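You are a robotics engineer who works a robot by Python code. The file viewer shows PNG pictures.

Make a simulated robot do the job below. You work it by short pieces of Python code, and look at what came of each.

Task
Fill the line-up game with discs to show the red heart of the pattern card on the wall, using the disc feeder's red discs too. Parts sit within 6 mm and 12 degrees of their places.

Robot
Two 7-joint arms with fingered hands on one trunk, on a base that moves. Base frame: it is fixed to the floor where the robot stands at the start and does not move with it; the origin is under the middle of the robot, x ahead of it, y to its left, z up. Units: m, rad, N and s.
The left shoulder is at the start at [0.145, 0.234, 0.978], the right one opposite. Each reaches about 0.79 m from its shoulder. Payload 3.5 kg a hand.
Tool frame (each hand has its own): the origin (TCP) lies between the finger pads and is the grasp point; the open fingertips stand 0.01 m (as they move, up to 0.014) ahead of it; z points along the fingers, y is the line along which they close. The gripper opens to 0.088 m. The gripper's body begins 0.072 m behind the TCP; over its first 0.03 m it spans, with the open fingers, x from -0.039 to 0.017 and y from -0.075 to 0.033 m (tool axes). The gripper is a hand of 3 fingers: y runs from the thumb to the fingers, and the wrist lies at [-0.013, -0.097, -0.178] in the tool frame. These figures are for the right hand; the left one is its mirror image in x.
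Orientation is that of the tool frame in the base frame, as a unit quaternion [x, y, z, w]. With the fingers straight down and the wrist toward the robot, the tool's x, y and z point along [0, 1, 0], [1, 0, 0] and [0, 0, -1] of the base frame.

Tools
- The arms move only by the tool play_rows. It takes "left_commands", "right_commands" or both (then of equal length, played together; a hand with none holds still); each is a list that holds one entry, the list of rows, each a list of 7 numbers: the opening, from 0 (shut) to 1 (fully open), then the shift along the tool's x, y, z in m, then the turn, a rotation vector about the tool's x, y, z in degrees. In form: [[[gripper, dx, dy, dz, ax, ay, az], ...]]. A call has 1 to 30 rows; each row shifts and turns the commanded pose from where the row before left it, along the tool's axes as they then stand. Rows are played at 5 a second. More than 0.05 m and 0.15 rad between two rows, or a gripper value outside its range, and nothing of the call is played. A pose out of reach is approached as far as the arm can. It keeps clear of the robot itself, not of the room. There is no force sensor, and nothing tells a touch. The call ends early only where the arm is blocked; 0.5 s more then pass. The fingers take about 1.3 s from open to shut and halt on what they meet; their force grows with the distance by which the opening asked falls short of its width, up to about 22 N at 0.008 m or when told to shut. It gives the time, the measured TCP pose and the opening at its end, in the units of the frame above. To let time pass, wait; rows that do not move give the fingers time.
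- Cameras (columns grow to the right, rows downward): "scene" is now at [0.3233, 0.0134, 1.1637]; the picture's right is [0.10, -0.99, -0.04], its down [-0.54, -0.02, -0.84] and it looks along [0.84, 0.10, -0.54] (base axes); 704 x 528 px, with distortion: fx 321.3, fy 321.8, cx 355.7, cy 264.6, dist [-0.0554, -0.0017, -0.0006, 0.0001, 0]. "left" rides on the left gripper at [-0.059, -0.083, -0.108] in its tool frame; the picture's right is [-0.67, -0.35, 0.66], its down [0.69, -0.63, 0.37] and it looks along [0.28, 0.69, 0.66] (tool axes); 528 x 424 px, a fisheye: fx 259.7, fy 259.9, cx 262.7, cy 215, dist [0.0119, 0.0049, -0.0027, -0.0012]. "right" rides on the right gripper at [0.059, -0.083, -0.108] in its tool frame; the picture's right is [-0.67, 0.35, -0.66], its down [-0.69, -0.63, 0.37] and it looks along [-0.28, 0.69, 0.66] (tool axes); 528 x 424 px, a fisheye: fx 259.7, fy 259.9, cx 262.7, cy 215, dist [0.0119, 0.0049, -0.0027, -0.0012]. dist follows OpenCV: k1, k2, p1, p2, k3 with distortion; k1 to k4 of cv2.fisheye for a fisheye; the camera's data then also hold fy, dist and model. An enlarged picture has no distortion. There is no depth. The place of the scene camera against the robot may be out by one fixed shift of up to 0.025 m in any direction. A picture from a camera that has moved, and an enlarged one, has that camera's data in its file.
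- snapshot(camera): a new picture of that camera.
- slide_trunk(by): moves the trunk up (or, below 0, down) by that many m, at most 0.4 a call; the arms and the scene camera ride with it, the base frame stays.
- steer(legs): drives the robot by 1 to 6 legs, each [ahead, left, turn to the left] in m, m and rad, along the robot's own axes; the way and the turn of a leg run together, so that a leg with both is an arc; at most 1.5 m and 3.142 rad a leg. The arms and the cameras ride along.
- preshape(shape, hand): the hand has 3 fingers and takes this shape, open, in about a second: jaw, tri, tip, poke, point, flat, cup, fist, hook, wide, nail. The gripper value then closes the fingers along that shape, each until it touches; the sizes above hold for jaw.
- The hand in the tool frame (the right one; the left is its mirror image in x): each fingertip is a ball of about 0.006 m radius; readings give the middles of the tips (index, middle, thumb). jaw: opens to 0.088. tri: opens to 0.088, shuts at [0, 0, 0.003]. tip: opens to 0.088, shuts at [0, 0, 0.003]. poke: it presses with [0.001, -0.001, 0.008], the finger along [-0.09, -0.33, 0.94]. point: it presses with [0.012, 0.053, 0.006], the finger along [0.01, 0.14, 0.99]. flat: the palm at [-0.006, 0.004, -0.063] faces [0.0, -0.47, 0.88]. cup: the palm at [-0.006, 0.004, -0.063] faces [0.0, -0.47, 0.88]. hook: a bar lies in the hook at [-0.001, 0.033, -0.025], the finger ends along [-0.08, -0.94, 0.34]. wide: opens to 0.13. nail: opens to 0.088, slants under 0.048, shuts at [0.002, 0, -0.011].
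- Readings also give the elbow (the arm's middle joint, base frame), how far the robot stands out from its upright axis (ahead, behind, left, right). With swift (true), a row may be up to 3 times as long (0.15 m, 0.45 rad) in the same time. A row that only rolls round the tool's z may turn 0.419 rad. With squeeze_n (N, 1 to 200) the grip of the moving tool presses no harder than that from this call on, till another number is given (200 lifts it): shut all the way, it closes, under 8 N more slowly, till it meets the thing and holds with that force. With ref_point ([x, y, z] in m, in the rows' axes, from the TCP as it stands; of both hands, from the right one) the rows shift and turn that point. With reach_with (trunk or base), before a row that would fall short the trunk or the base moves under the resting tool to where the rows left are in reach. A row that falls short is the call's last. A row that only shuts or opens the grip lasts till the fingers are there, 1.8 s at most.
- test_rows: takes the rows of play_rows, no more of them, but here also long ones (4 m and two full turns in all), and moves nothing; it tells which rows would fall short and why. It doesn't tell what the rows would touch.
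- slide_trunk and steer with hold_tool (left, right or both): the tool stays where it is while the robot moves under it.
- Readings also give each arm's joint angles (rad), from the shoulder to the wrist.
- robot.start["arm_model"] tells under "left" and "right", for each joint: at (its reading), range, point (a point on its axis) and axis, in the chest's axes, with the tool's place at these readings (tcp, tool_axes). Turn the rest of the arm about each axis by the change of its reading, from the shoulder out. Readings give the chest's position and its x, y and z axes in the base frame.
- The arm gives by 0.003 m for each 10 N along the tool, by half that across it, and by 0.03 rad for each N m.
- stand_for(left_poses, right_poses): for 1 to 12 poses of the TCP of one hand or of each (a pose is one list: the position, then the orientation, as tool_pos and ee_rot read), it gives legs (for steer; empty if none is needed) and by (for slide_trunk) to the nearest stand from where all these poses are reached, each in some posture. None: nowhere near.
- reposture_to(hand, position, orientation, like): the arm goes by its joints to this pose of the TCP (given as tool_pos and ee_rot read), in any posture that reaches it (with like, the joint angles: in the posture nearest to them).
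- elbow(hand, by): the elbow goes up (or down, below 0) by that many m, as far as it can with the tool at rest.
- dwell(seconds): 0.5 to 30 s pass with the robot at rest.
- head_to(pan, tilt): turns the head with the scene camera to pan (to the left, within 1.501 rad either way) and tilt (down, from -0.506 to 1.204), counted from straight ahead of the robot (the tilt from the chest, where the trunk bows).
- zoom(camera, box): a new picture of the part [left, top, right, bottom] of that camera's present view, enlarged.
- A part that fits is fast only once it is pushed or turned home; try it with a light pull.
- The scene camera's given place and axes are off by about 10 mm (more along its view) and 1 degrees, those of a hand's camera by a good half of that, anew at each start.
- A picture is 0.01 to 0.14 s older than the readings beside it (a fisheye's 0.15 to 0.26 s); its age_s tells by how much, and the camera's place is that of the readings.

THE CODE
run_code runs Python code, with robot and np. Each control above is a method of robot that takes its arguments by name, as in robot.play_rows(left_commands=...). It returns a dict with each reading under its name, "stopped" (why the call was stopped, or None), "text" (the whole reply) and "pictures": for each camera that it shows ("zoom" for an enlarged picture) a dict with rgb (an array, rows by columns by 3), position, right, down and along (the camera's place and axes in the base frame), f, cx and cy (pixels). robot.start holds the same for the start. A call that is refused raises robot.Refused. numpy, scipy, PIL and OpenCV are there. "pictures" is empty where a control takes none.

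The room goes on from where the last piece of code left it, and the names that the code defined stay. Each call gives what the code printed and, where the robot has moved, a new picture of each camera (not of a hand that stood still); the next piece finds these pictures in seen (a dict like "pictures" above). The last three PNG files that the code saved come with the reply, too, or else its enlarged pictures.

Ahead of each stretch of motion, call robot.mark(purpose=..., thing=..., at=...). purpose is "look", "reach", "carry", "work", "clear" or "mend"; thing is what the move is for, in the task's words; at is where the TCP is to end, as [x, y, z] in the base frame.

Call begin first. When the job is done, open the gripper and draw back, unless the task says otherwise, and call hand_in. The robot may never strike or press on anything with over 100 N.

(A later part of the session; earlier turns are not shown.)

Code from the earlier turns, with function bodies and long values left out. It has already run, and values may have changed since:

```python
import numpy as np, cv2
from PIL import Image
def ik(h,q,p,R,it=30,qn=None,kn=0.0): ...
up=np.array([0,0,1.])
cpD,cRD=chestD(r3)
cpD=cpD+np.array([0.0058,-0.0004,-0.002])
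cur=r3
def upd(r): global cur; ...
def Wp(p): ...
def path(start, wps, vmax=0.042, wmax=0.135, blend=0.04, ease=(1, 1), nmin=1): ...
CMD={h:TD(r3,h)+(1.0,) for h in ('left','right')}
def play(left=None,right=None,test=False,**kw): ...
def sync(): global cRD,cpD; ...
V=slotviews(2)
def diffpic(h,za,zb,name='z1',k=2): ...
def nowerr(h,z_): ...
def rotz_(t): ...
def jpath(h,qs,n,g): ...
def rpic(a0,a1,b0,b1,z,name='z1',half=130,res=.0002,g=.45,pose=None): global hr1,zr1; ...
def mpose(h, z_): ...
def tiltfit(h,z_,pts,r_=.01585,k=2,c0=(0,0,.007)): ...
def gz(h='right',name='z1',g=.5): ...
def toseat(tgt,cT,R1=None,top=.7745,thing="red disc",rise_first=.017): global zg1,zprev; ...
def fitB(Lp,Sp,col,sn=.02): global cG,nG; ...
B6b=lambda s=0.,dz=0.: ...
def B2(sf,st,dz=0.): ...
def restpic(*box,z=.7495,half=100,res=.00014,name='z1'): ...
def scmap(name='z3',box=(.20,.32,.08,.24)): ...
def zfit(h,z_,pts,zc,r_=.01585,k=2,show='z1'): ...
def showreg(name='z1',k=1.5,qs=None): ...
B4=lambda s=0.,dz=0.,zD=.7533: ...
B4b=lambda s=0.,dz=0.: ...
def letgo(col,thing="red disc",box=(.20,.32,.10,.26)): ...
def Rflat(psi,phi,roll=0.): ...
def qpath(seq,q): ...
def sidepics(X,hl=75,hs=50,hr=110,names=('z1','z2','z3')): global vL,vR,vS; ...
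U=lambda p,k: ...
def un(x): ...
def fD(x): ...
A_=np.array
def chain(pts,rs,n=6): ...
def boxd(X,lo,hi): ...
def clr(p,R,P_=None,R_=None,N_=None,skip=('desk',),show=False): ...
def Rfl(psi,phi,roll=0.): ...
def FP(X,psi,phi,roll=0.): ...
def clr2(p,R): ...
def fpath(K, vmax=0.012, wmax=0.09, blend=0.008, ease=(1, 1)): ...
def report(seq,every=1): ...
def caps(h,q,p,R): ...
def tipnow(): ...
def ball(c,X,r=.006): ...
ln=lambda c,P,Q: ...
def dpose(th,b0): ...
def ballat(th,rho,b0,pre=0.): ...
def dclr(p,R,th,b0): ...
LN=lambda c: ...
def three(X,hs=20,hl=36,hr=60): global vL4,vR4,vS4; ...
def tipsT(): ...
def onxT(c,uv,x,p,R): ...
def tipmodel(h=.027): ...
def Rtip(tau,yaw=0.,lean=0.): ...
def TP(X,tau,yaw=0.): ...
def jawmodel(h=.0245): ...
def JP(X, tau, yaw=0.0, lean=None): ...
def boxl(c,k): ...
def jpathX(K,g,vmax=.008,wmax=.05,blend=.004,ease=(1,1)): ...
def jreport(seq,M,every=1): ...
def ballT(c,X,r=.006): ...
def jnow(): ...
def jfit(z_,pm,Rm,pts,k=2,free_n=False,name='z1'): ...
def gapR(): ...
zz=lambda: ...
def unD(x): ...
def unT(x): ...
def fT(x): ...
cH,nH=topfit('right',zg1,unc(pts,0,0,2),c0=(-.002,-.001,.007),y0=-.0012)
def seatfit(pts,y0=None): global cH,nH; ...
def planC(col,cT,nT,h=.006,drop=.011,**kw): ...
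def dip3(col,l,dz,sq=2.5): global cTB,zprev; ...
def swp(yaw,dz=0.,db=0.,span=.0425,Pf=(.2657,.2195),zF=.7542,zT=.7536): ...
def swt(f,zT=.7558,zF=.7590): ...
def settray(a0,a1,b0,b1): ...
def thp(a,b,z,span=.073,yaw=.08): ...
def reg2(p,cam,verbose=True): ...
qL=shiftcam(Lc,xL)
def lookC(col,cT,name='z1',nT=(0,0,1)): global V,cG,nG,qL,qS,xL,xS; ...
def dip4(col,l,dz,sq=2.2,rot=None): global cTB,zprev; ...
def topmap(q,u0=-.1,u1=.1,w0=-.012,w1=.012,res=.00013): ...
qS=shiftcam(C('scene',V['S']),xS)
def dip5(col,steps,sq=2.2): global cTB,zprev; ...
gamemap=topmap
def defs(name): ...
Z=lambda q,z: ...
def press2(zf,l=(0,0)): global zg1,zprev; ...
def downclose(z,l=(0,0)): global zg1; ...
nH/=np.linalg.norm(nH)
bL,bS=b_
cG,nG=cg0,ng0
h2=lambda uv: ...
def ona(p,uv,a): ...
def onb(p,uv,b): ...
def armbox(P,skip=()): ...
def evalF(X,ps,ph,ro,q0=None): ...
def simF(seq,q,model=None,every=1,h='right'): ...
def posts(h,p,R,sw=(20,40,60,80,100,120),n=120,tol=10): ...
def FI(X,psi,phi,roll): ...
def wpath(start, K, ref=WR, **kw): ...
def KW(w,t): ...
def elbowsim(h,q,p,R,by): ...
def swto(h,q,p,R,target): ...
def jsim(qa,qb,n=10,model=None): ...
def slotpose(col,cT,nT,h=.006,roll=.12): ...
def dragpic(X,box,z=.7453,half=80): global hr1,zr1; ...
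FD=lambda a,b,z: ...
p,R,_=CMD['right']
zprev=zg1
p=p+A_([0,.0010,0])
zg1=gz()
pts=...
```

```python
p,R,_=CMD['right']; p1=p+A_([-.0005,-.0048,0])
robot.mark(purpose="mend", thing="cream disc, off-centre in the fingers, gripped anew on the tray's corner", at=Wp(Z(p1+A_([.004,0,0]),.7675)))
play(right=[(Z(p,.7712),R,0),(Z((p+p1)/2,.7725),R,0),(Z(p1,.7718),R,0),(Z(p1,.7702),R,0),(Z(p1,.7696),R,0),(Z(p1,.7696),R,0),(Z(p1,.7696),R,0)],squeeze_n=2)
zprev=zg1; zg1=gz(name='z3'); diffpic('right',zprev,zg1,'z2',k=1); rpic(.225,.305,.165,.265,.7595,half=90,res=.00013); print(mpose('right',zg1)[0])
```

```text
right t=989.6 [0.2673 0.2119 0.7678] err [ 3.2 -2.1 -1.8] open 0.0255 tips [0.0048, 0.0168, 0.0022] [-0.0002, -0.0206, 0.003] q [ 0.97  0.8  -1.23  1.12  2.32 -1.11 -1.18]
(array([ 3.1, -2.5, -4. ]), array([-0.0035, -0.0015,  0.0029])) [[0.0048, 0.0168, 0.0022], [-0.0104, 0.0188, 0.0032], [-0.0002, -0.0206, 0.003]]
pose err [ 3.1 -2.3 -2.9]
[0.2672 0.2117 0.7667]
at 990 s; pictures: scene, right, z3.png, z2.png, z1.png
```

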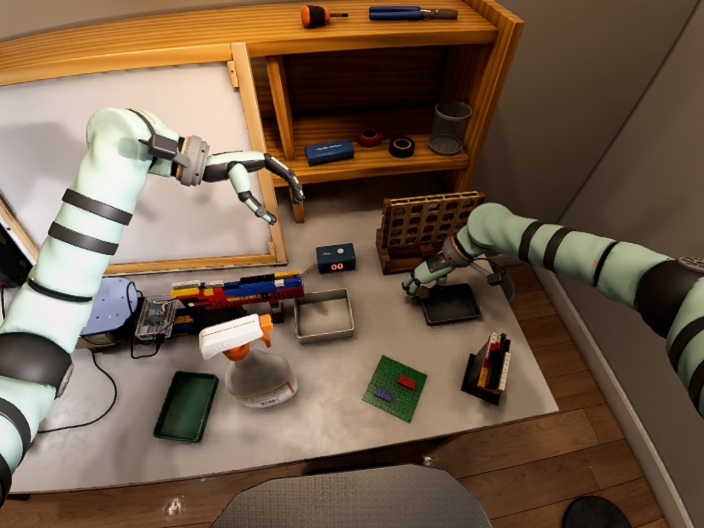

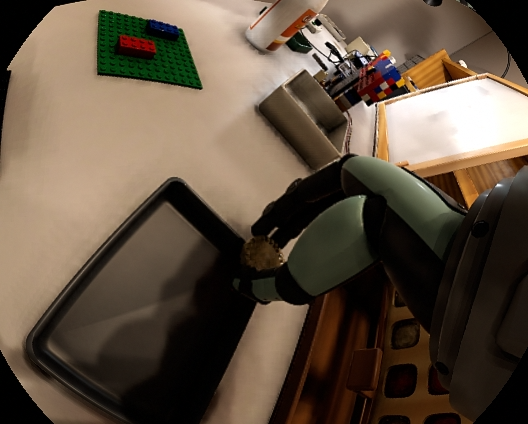

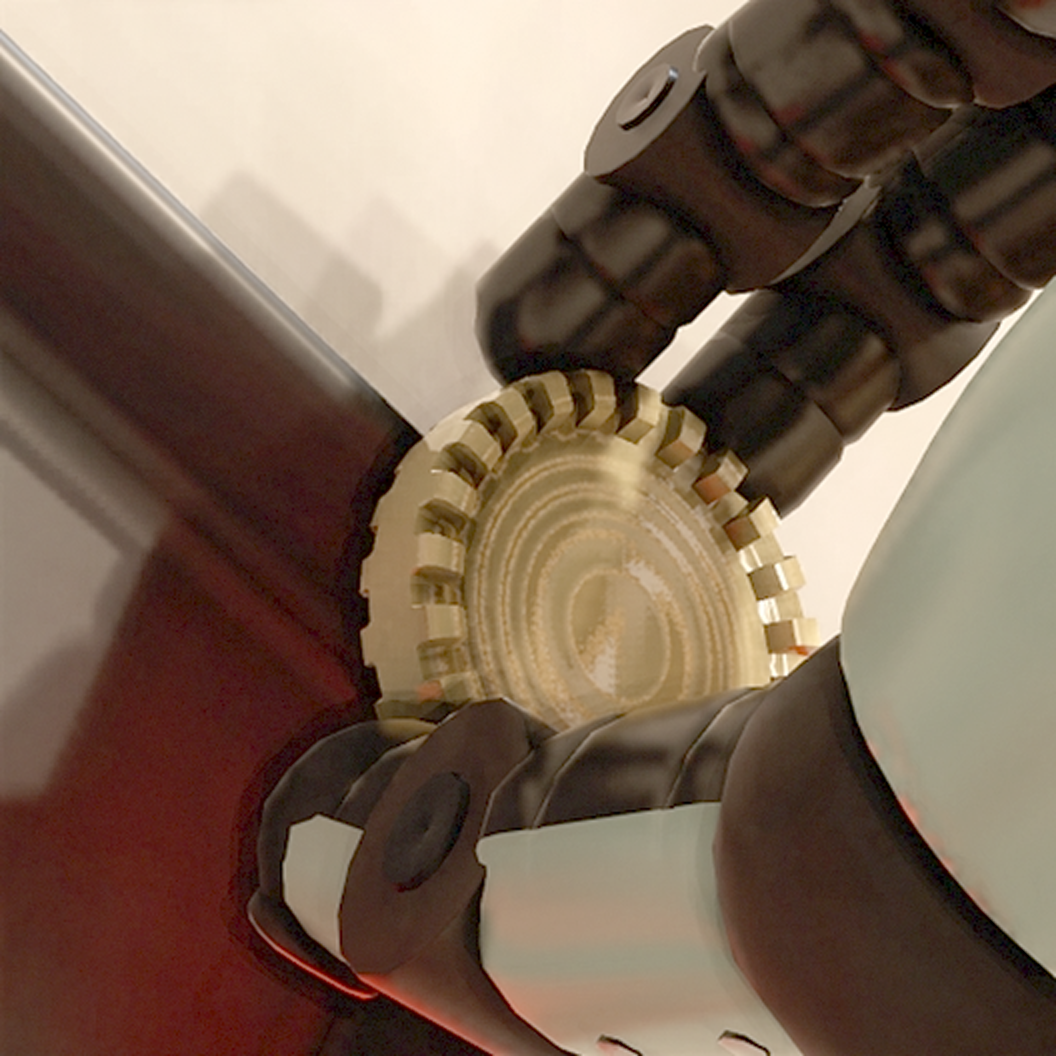

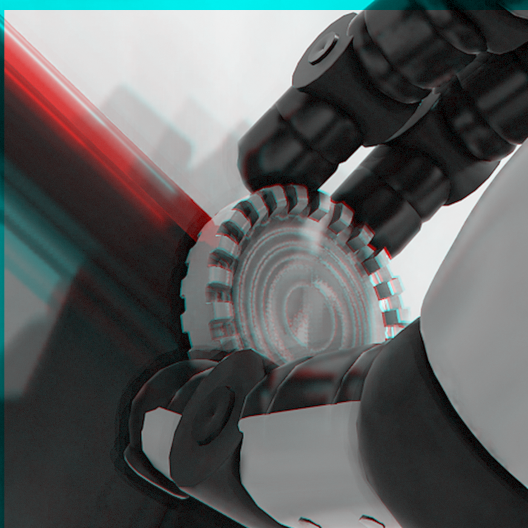

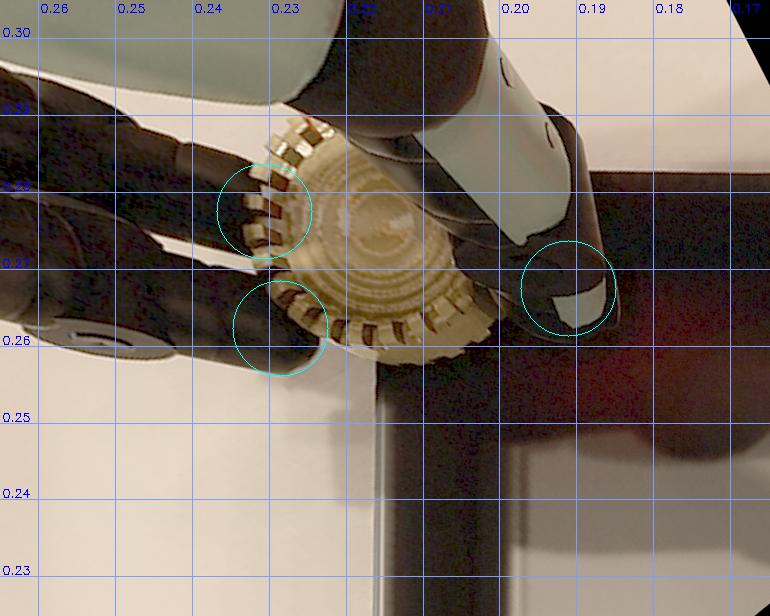

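```python
p,R,_=CMD['right']; p2=p+A_([.0040,.0003,.0010])
play(right=[(p,R,.41),(p+A_([.002,0,.0006]),R,.41),(p2,R,.41),(p2,R,.41),(p2,R,.41)],squeeze_n=2); zg0=gz(); print(mpose('right',zg0)[0])
```

```text
right t=991.6 [0.2699 0.2114 0.7682] err [ 1.8 -2.9 -2.4] open 0.036 tips [0.0049, 0.0241, 0.0033] [-0.0007, -0.0253, 0.0034] q [ 0.98  0.78 -1.23  1.1   2.33 -1.12 -1.18]
(array([ 3. , -2.6, -3.6]), array([-0.0048, -0.0039,  0.0041])) [[0.0049, 0.0241, 0.0033], [-0.0093, 0.0244, 0.0029], [-0.0007, -0.0253, 0.0034]]
[0.2705 0.2115 0.7676]
at 992 s; pictures: scene, right, z1.png
```

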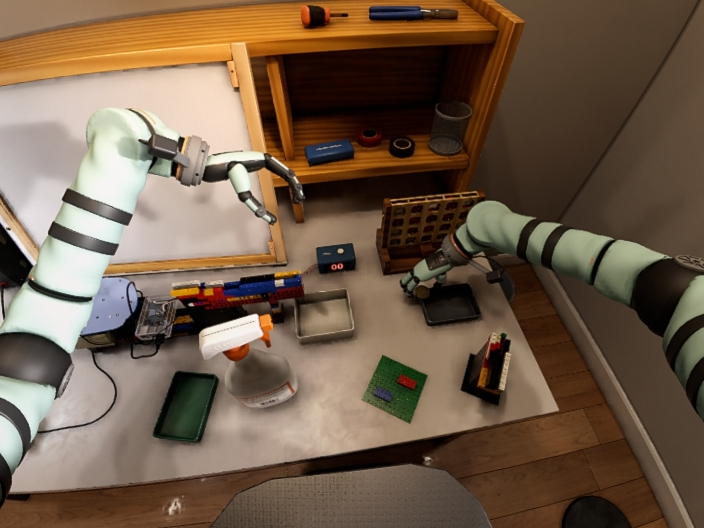

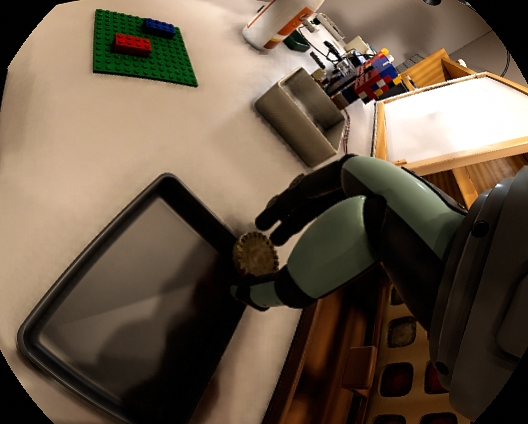

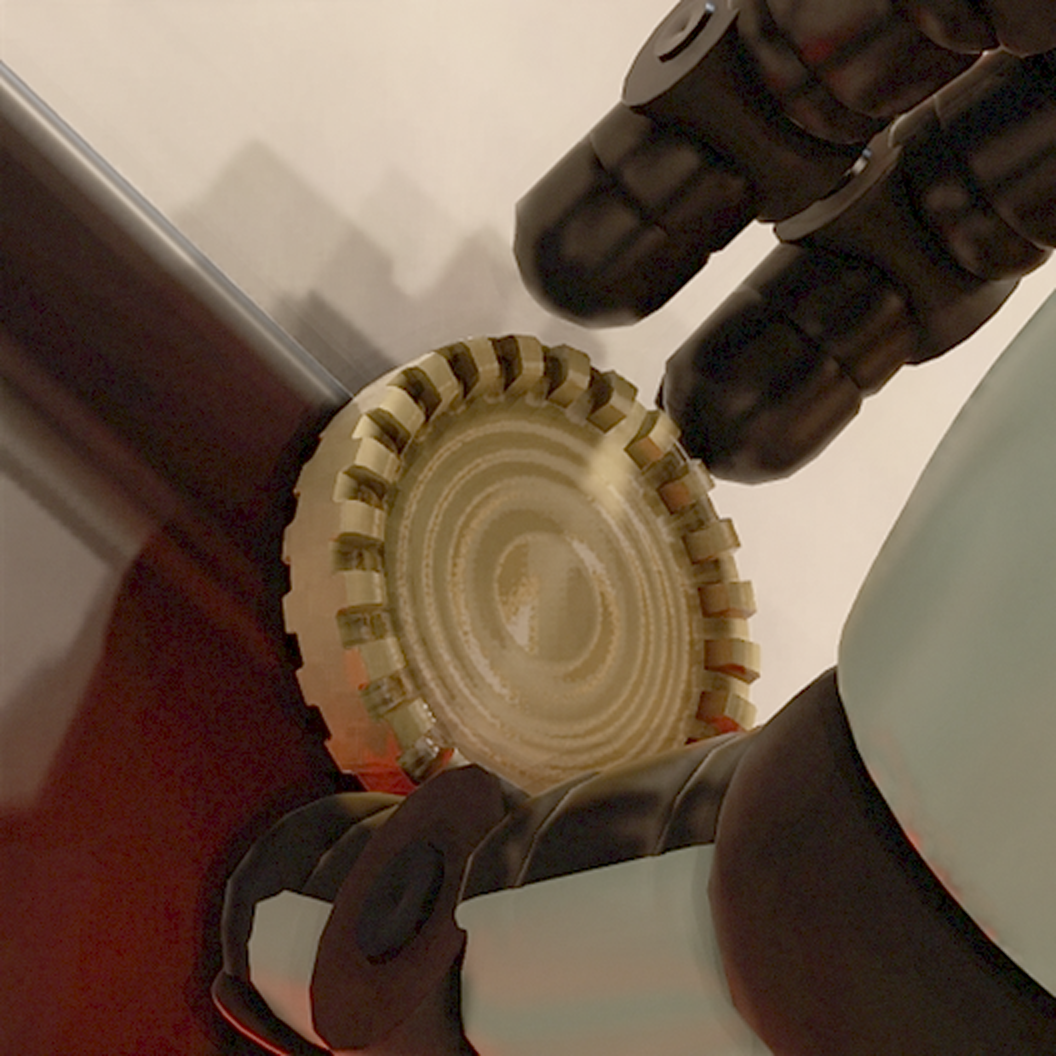

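```python
pts=[(341,590),(341,520),(356,455),(382,400),(420,360),(470,339),(527,336),(578,349),(622,376),(668,418),(706,468),(733,525),(751,588),(759,652),(754,715),(358,660),(388,725)]
cT,nT=tiltfit('right',zg0,pts,c0=(0,0,.005)); cT2=zfit('right',zg0,pts,.7676+.0013-.0045)
for d in (.0035,.0055): zfit('right',zg0,pts,.7676+.0013-d,show=None)
```

```text
level fit [-0.7  -2.08  3.72] rms 0.48 desk [0.2706 0.2093 0.7645]
fixed-depth fit [-1.05 -1.37  4.52] rms 0.78 desk [0.2716 0.2101 0.7631]
fixed-depth fit [-0.61 -2.26  3.52] rms 0.48 desk [0.2711 0.2092 0.7641]
fixed-depth fit [-1.48 -0.48  5.52] rms 1.45 desk [0.272  0.211  0.7621]
at 992 s; pictures: z1.png
```

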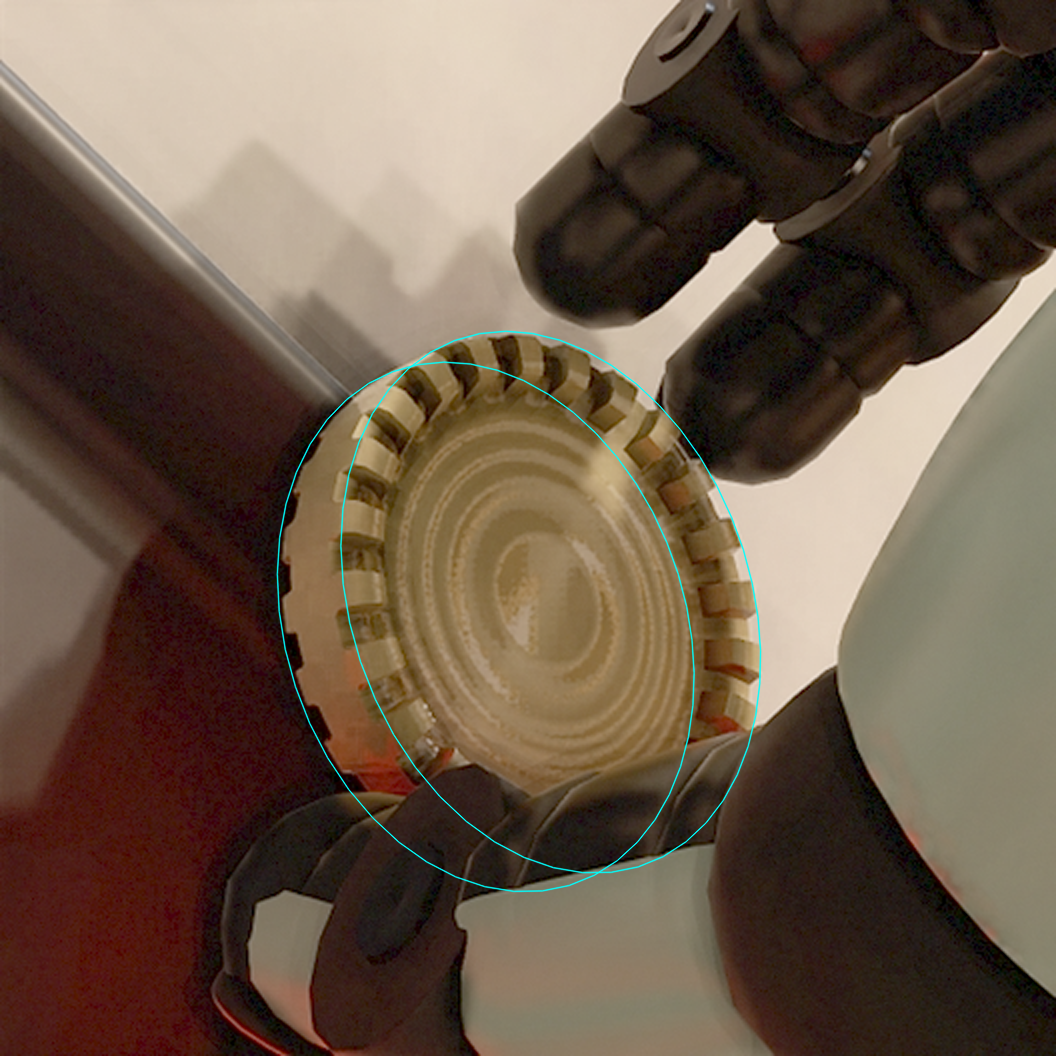

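```python
p,R,g=CMD['right']; pg=p+A_([0,-.0005,0])
play(right=[(pg,R,0)]*5,squeeze_n=2); zg1=gz(); print(gapR())
```

```text
right t=993.2 [0.2697 0.2094 0.7691] err [ 1.6 -4.4 -1.5] open 0.028 tips [0.005, 0.0198, 0.003] [-0.0004, -0.0206, 0.0018] q [ 0.98  0.79 -1.23  1.1   2.33 -1.12 -1.18]
(array([ 2.1, -3.7, -3.4]), array([-0.0048, -0.0024,  0.0049])) [[0.005, 0.0198, 0.003], [-0.009, 0.0208, 0.004], [-0.0004, -0.0206, 0.0018]]
0.040400000000000005
at 993 s; pictures: scene, right, z1.png
```

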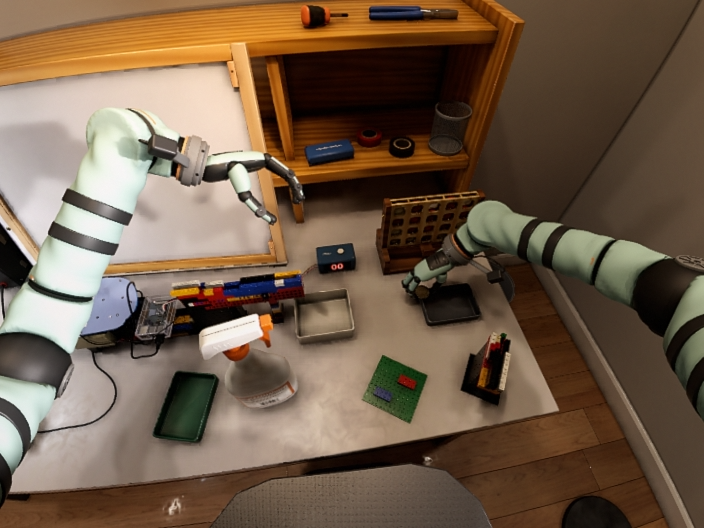

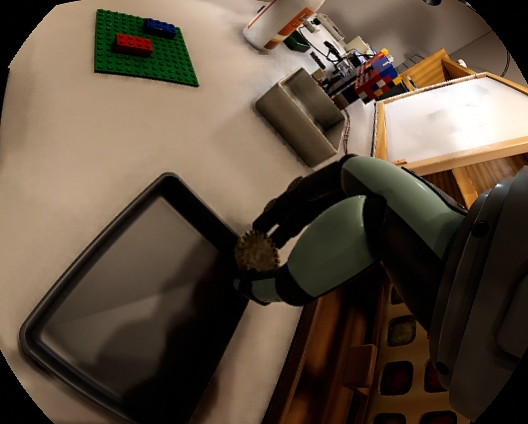

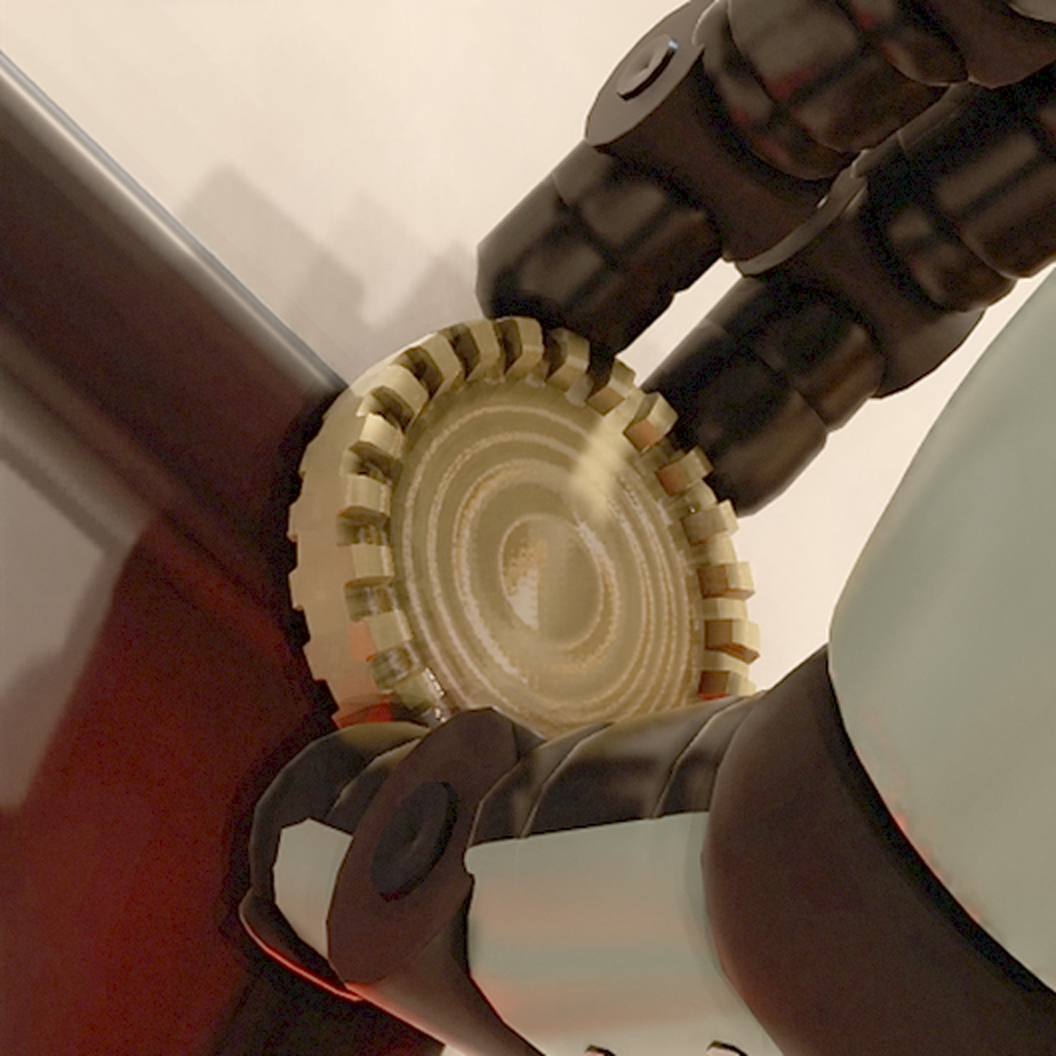

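```python
pts=[(350,562),(348,495),(365,430),(391,377),(430,338),(481,319),(537,319),(588,338),(632,368),(673,410),(708,460),(735,515),(752,577),(759,638),(754,690),(368,630),(398,693)]
seatfit(pts,.0002); print(cH,nH)
cTB=A_([-.0034,-.0017,.0067])+(cH-A_([-.0028,-.0004,.0047]))*A_([1,1,.7])+A_([.0015,0,0]); nH=nH-A_([.02,-.01,0]); nH/=np.linalg.norm(nH); print(cTB,nH)
pi_,Ri=slotpose(3,cTB,nH,h=.0075); p,R,_=CMD['right']; sync(); qc=A_(cur['right_joint angles'])
pa=p+up*.026; pv=pi_+A_([-.016,0,.008])
qa=ik('right',qc,cRD.T@(pa-cpD),cRD.T@R)[0]; qb=swto('right',A_([.82,1.01,-1.24,1.44,.99,.68,-1.6]),pv,Ri,90)
sq=jpath('right',[qa,(qa+qb)/2,qb],24,0); K=[(pa,R,0)]+[(pa+(pv-pa)*t+A_([-.010,0,.010])*np.sin(np.pi*t),s_[1],0) for t,s_ in zip(np.linspace(0,1,25)[1:],sq)]+[(pi_+up*.010,Ri,0),(pi_,Ri,0)]
s0=[(p+up*.002,R,0),(p+up*.006,R,0)]; seq=s0+path(s0[-1],K,vmax=.016,wmax=.078,blend=.009,ease=(.6,1)); print(len(seq)); q=simF(seq,qc,model=jawmodel(.021),every=2)
```

```text
circle through balls [-3.42  0.37 21.18]
disc in tool [-1.11  0.24  4.11] [ 0.006  0.014 -1.   ] r 15.78 rms 0.55
ball heights over top [-1.5 -2.6 -0.9] radii [20.5 22.  20.9]
[-0.0011  0.0002  0.0041] [ 0.0059  0.0136 -0.9999]
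[-0.0002 -0.0011  0.0063] [-0.0141  0.0236 -0.9996]
28
0 tip [0.277 0.303 0.789] [ 0.97  0.8  -1.23  1.14  2.32 -1.11 -1.16] dq 0.04 e 0.0001 elb [0.04 0.02 1.08] arm 0.060 postR lego 0.051 hand 6.3
2 tip [0.277 0.303 0.802] [ 0.99  0.83 -1.24  1.18  2.32 -1.11 -1.13] dq 0.03 e 0.0001 elb [0.04 0.02 1.08] arm 0.061 frame lego 0.056 hand 17.1
4 tip [0.283 0.3   0.824] [ 1.    0.92 -1.25  1.34  2.21 -0.98 -1.06] dq 0.10 e 0.0000 elb [ 0.03 -0.    1.1 ] arm 0.072 frame lego 0.060 hand 38.7
6 tip [0.293 0.297 0.841] [ 1.01  1.01 -1.27  1.5   2.   -0.79 -0.97] dq 0.11 e 0.0000 elb [ 0.02 -0.02  1.12] arm 0.091 frame lego 0.059 hand 55.1
8 tip [0.302 0.293 0.858] [ 1.02  1.08 -1.29  1.63  1.75 -0.62 -0.85] dq 0.13 e 0.0000 elb [ 0.01 -0.04  1.13] arm 0.108 frame lego 0.058 hand 67.4
10 tip [0.31  0.289 0.875] [ 1.    1.13 -1.29  1.73  1.43 -0.5  -0.67] dq 0.17 e 0.0001 elb [ 0.   -0.04  1.14] arm 0.123 frame lego 0.056 hand 67.0
12 tip [0.317 0.286 0.891] [ 0.91  1.14 -1.19  1.8   1.09 -0.46 -0.49] dq 0.16 e 0.0000 elb [-0.01 -0.05  1.12] arm 0.134 frame lego 0.053 hand 61.7
14 tip [0.324 0.282 0.906] [ 0.78  1.13 -1.05  1.84  0.83 -0.43 -0.41] dq 0.12 e 0.0000 elb [-0.03 -0.06  1.1 ] arm 0.141 frame lego 0.051 hand 53.4
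16 tip [0.331 0.279 0.921] [ 0.66  1.09 -0.91  1.84  0.62 -0.37 -0.41] dq 0.10 e 0.0000 elb [-0.05 -0.06  1.08] arm 0.143 frame lego 0.051 hand 44.3
18 tip [0.337 0.276 0.934] [ 0.56  1.04 -0.8   1.81  0.44 -0.26 -0.47] dq 0.08 e 0.0000 elb [-0.06 -0.05  1.06] arm 0.141 frame lego 0.050 hand 35.1
20 tip [0.343 0.272 0.947] [ 0.49  0.98 -0.71  1.76  0.3  -0.11 -0.56] dq 0.08 e 0.0000 elb [-0.07 -0.04  1.04] arm 0.135 frame lego 0.048 hand 29.3
22 tip [0.348 0.268 0.959] [ 0.46  0.92 -0.65  1.67  0.18  0.09 -0.67] dq 0.10 e 0.0000 elb [-0.08 -0.03  1.02] arm 0.123 postR lego 0.055 hand 22.2
24 tip [0.353 0.264 0.97 ] [ 0.47  0.87 -0.62  1.55  0.08  0.32 -0.78] dq 0.12 e 0.0000 elb [-0.07 -0.02  1.01] arm 0.107 postR lego 0.069 hand 22.7
26 tip [0.37  0.263 0.969] [ 0.53  0.83 -0.64  1.43  0.04  0.42 -0.81] dq 0.05 e 0.0000 elb [-0.05 -0.01  1.01] arm 0.086 postR lego 0.072 hand 17.3
27 tip [0.37  0.263 0.964] [ 0.53  0.82 -0.65  1.42  0.04  0.44 -0.82] dq 0.02 e 0.0001 elb [-0.05 -0.01  1.01] arm 0.085 postR lego 0.068 hand 12.4
at 993 s; pictures: z1.png
```

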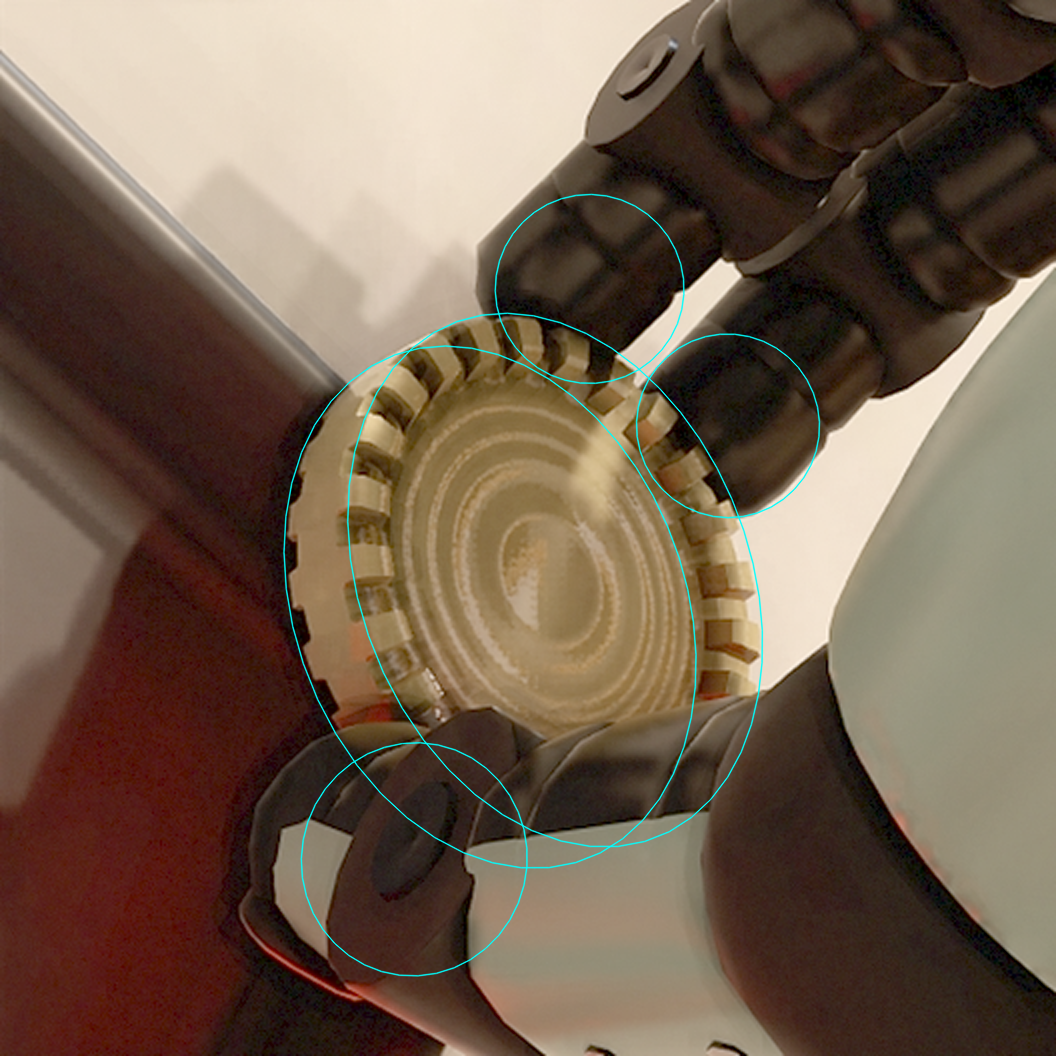

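```python
nH=nH-A_([.015,.01,0]); nH/=np.linalg.norm(nH); cTB[1]=-.0015
pi_,Ri=slotpose(3,cTB,nH,h=.0055); pv=pi_+A_([-.016,0,.009])
qb=swto('right',A_([.82,1.01,-1.24,1.44,.99,.68,-1.6]),pv,Ri,90)
sq=jpath('right',[qa,(qa+qb)/2,qb],24,0); K=[(pa,R,0)]+[(pa+(pv-pa)*t+A_([-.010,0,.010])*np.sin(np.pi*t),s_[1],0) for t,s_ in zip(np.linspace(0,1,25)[1:],sq)]+[(pi_+up*.011,Ri,0),(pi_,Ri,0)]
seq=s0+path(s0[-1],K,vmax=.016,wmax=.078,blend=.009,ease=(.6,1)); assert len(seq)<=30; q=simF(seq,qc,model=jawmodel(.021),every=0); print(len(seq),np.round([s_[0] for s_ in seq[-5:]],4))
robot.mark(purpose="carry", thing="cream disc to column 3", at=Wp(pi_-up*.009))
zprev=zg1; play(right=seq,squeeze_n=2.2); upd(robot.dwell(seconds=.5))
lookC(3,cTB,nT=-nH); diffpic('right',zprev,V['R'],'z2',k=1); Image.fromarray(np.concatenate([gamemap(qS),gamemap(qL)],0)).save('z3.png'); print(cur['right_fingertips'],nowerr('right',V['R']))
```

```text
28 [[0.3639 0.1787 0.9438]
 [0.37   0.1771 0.9493]
 [0.3808 0.1763 0.9529]
 [0.3889 0.1762 0.9482]
 [0.3889 0.1762 0.9431]]
right t=999.1 [0.3913 0.1754 0.9405] err [ 2.3 -0.8 -2.6] open 0.0293 tips [0.0061, 0.0187, 0.003] [-0.0004, -0.0206, 0.0018] q [ 0.55  0.81 -0.68  1.38  0.11  0.47 -0.92]
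S [-0.08 -0.1  -1.98  1.88] score 165
L [-1.14 -1.96 -6.31 -1.54] score 86
by pose: u 1.08 w 2.94 h 2.71 [ 0.     1.    -0.001]
[[0.0061, 0.0187, 0.003], [-0.0092, 0.0184, 0.0026], [-0.0004, -0.0206, 0.0018]] (array([ 3.4, -1.4, -3.1]), array([-0.0077,  0.0004, -0.0014]))
at 1000 s; pictures: scene, right, z1.png, z2.png, z3.png
```

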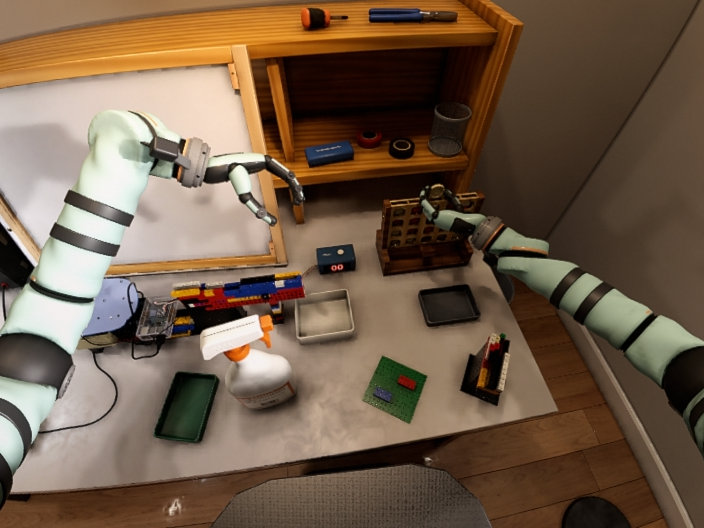

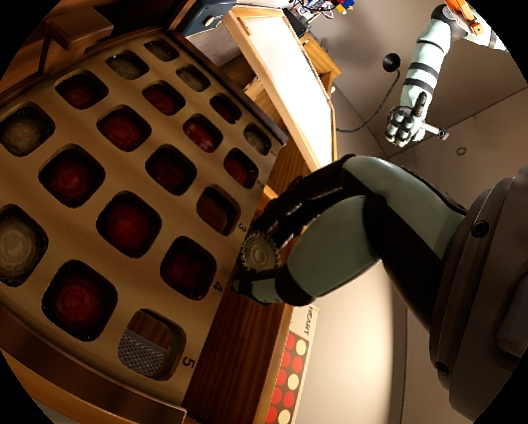

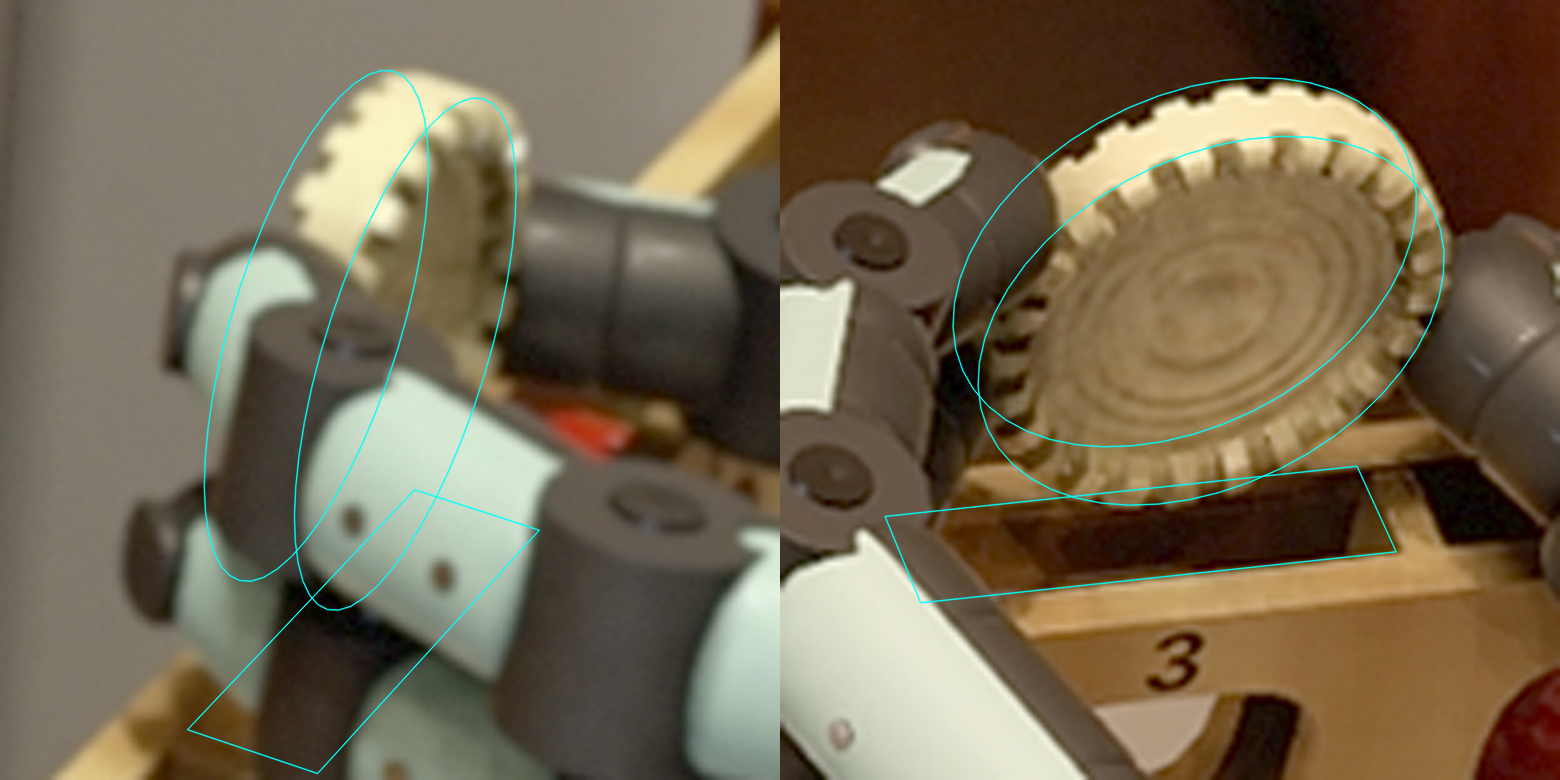

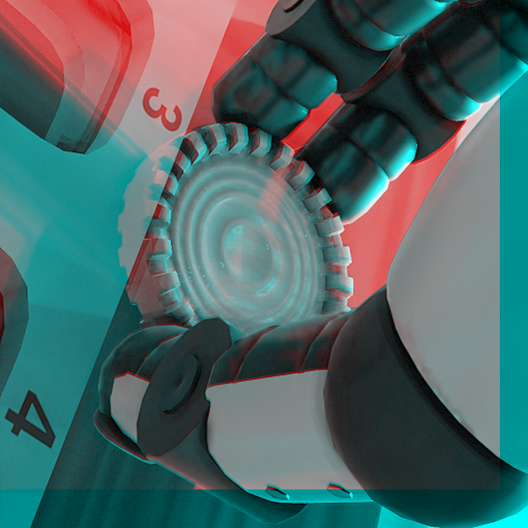

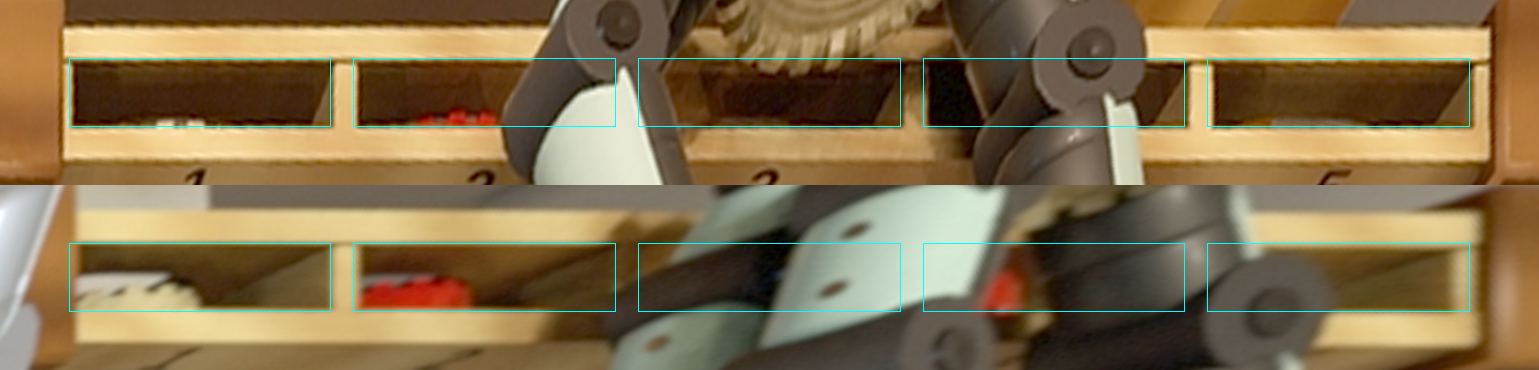

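```python
Lp=[(295,190),(313,148),(338,110),(362,85),(392,70),(415,68),(455,77),(492,92),(517,112),(528,148),(529,185),(522,250),(515,310),(504,365)]
Sp=[(1052,165),(1095,132),(1152,105),(1210,90),(1280,84),(1335,92),(1378,113),(1410,150),(1436,200),(1448,250),(1440,305),(1415,355),(1385,400),(1345,437),(1295,468),(1240,490),(1185,502),(1130,505),(1080,497),(1035,475),(1002,440),(985,395)]
cg0,ng0=cG.copy(),nG.copy(); b_=(bL,bS)
fitB(Lp,Sp,3,sn=.05); bL,bS=b_; cG,nG=cg0,ng0
fitB(Lp,Sp,3,sn=.01)
```

```text
LS: u 1.26 w 1.95 n [-0.003  1.    -0.01 ] foot w 1.79 h 3.28 pad [-0.23 -0.57] rms 0.35
LS: u 1.29 w 2.03 n [-0.001  1.    -0.004] foot w 1.96 h 3.22 pad [-0.13 -0.49] rms 0.37
at 1000 s; pictures: z1.png
```

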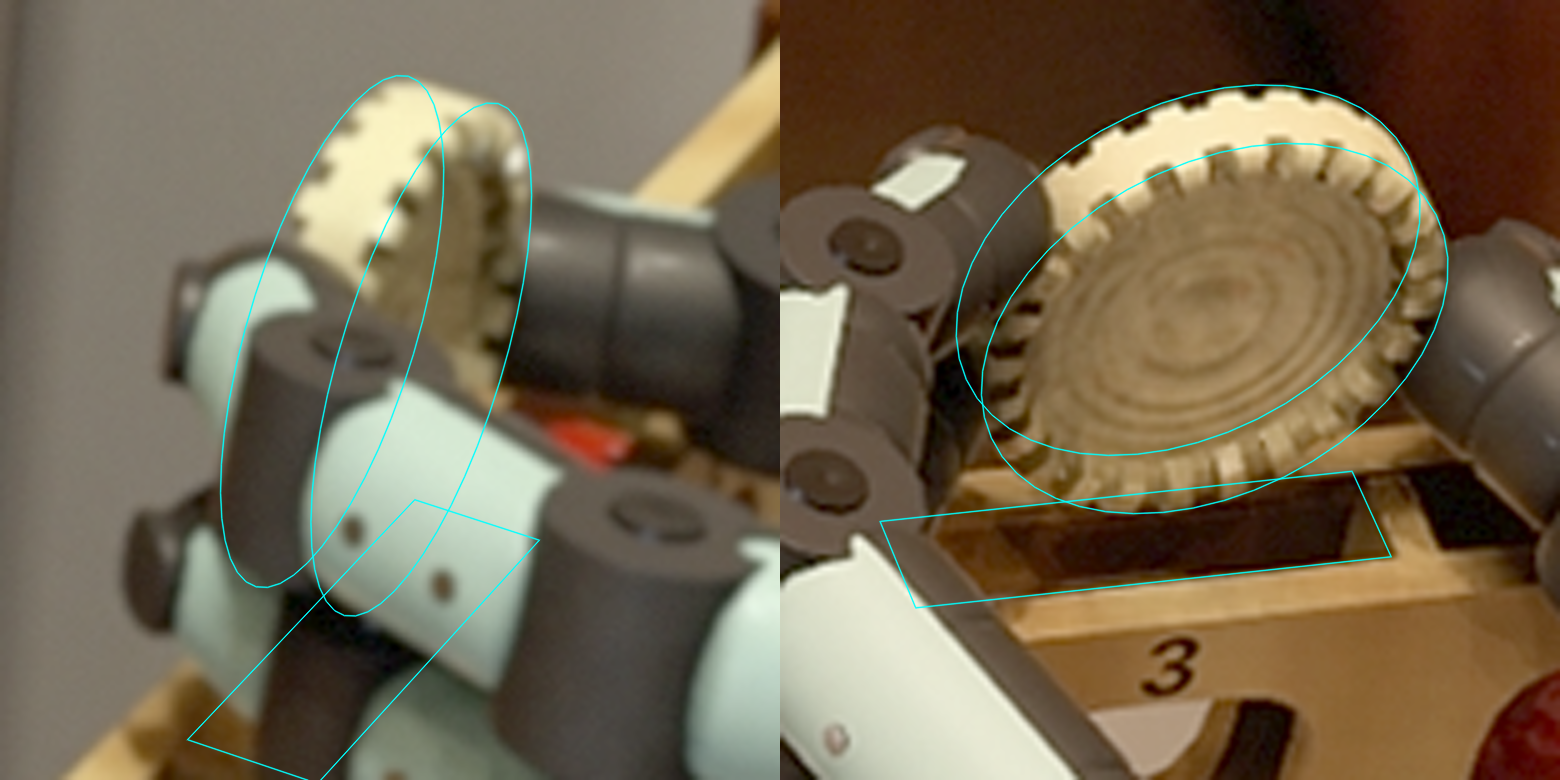

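```python
dip5(3,[(-1.6,.2,-.2),(-2.5,.4,-.9),(-2.5,.4,-1.4)])
```

```text
right t=1000.7 [0.3882 0.1748 0.9388] err [ 1.8 -1.8 -2.9] open 0.0285 tips [0.0061, 0.0187, 0.003] [0.0004, -0.0209, 0.0029] q [ 0.54  0.82 -0.68  1.38  0.11  0.47 -0.92]
S [-0.28  0.12 -2.29  1.  ] score 145
L [-1.78 -1.31 -4.72  4.73] score 92
by pose: u 2.05 w -1.46 h 1.01 [-0.001  1.     0.   ]
[[0.0061, 0.0187, 0.003], [-0.0092, 0.0184, 0.0026], [0.0004, -0.0209, 0.0029]] (array([ 2.1, -2.7, -4.3]), array([-0.0073, -0.0021,  0.0013]))
at 1001 s; pictures: scene, z1.png, z2.png
```

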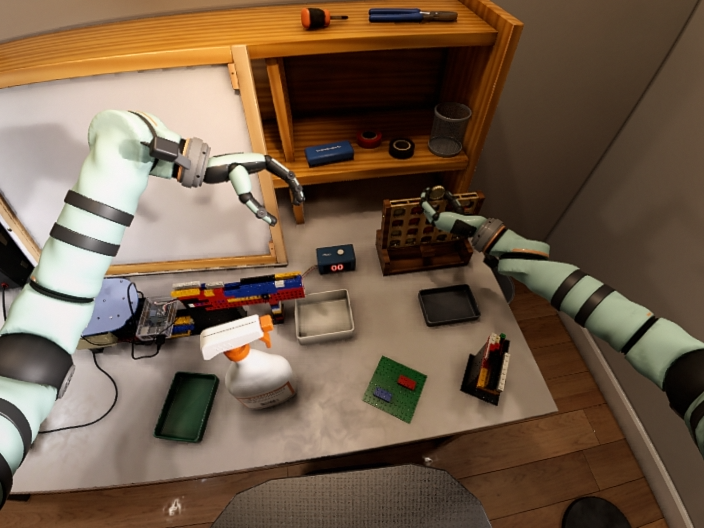

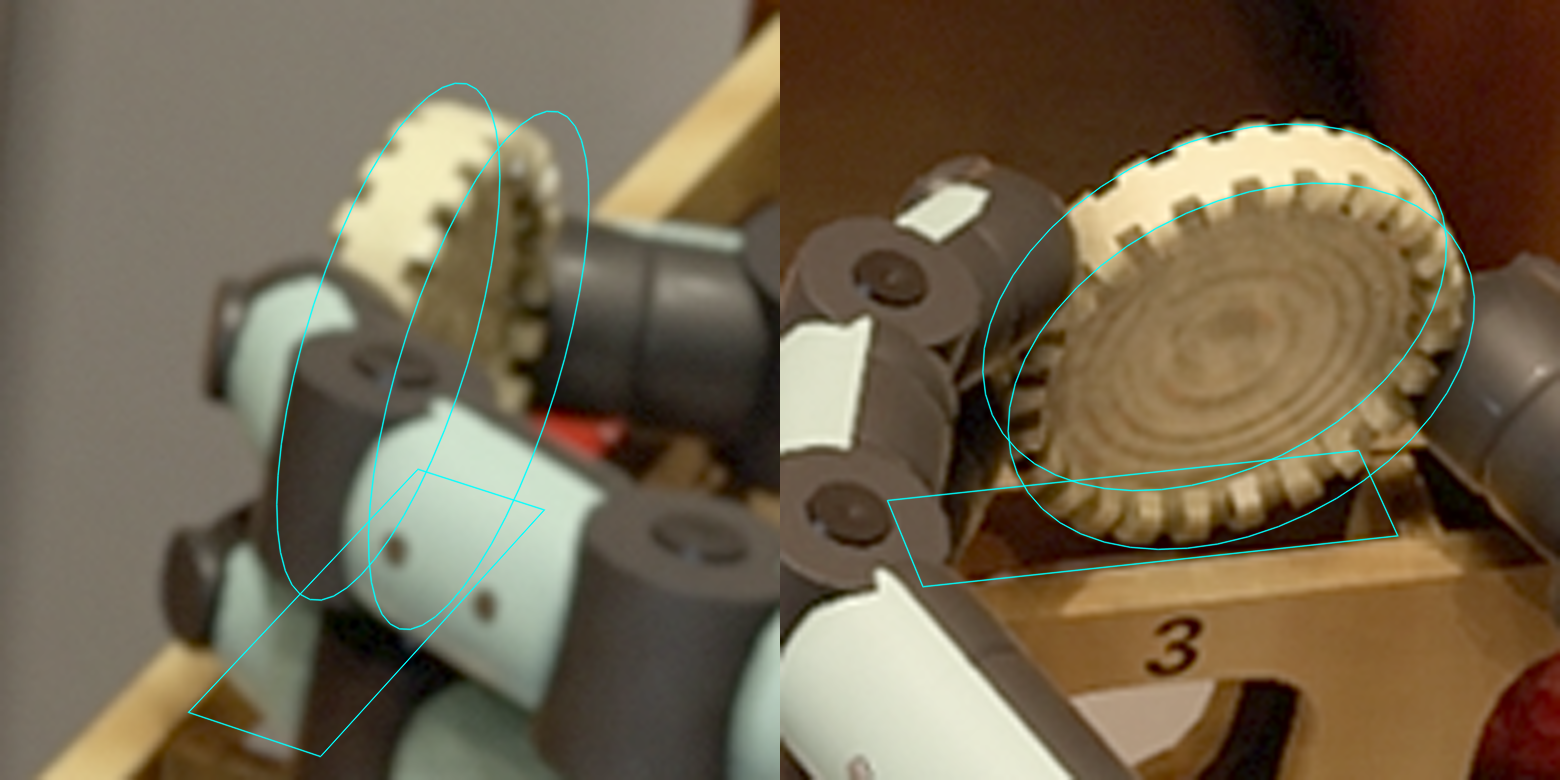

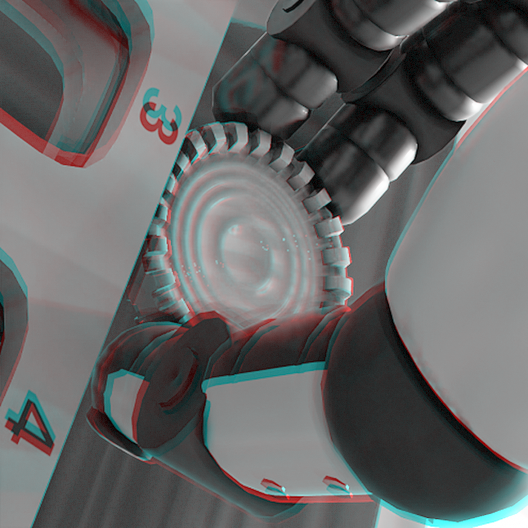

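```python
Lp=[(331,228),(345,197),(366,160),(392,125),(420,105),(445,100),(485,109),(522,122),(548,142),(558,178),(559,215),(552,280),(545,345),(532,405)]
Sp=[(1072,200),(1118,170),(1178,140),(1235,126),(1305,121),(1360,130),(1403,152),(1432,190),(1455,240),(1464,290),(1455,345),(1432,392),(1402,435),(1362,472),(1315,502),(1260,525),(1205,539),(1150,543),(1100,536),(1055,514),(1022,478),(1008,435)]
cg0,ng0=cG.copy(),nG.copy(); b_=(bL,bS)
fitB(Lp,Sp,3,sn=.05); bL,bS=b_; cG,nG=cg0,ng0
fitB(Lp,Sp,3,sn=.01); Image.fromarray(np.concatenate([gamemap(qS),gamemap(qL)],0)).save('z3.png')
```

```text
LS: u 2.37 w -0.13 n [ 0.003  1.    -0.015] foot w -0.37 h 0.24 pad [-1.96 -0.53] rms 0.59
LS: u 2.42 w -0.01 n [ 0.001  1.    -0.003] foot w -0.06 h 0.12 pad [-1.63 -0.33] rms 0.61
at 1001 s; pictures: z1.png, z3.png
```

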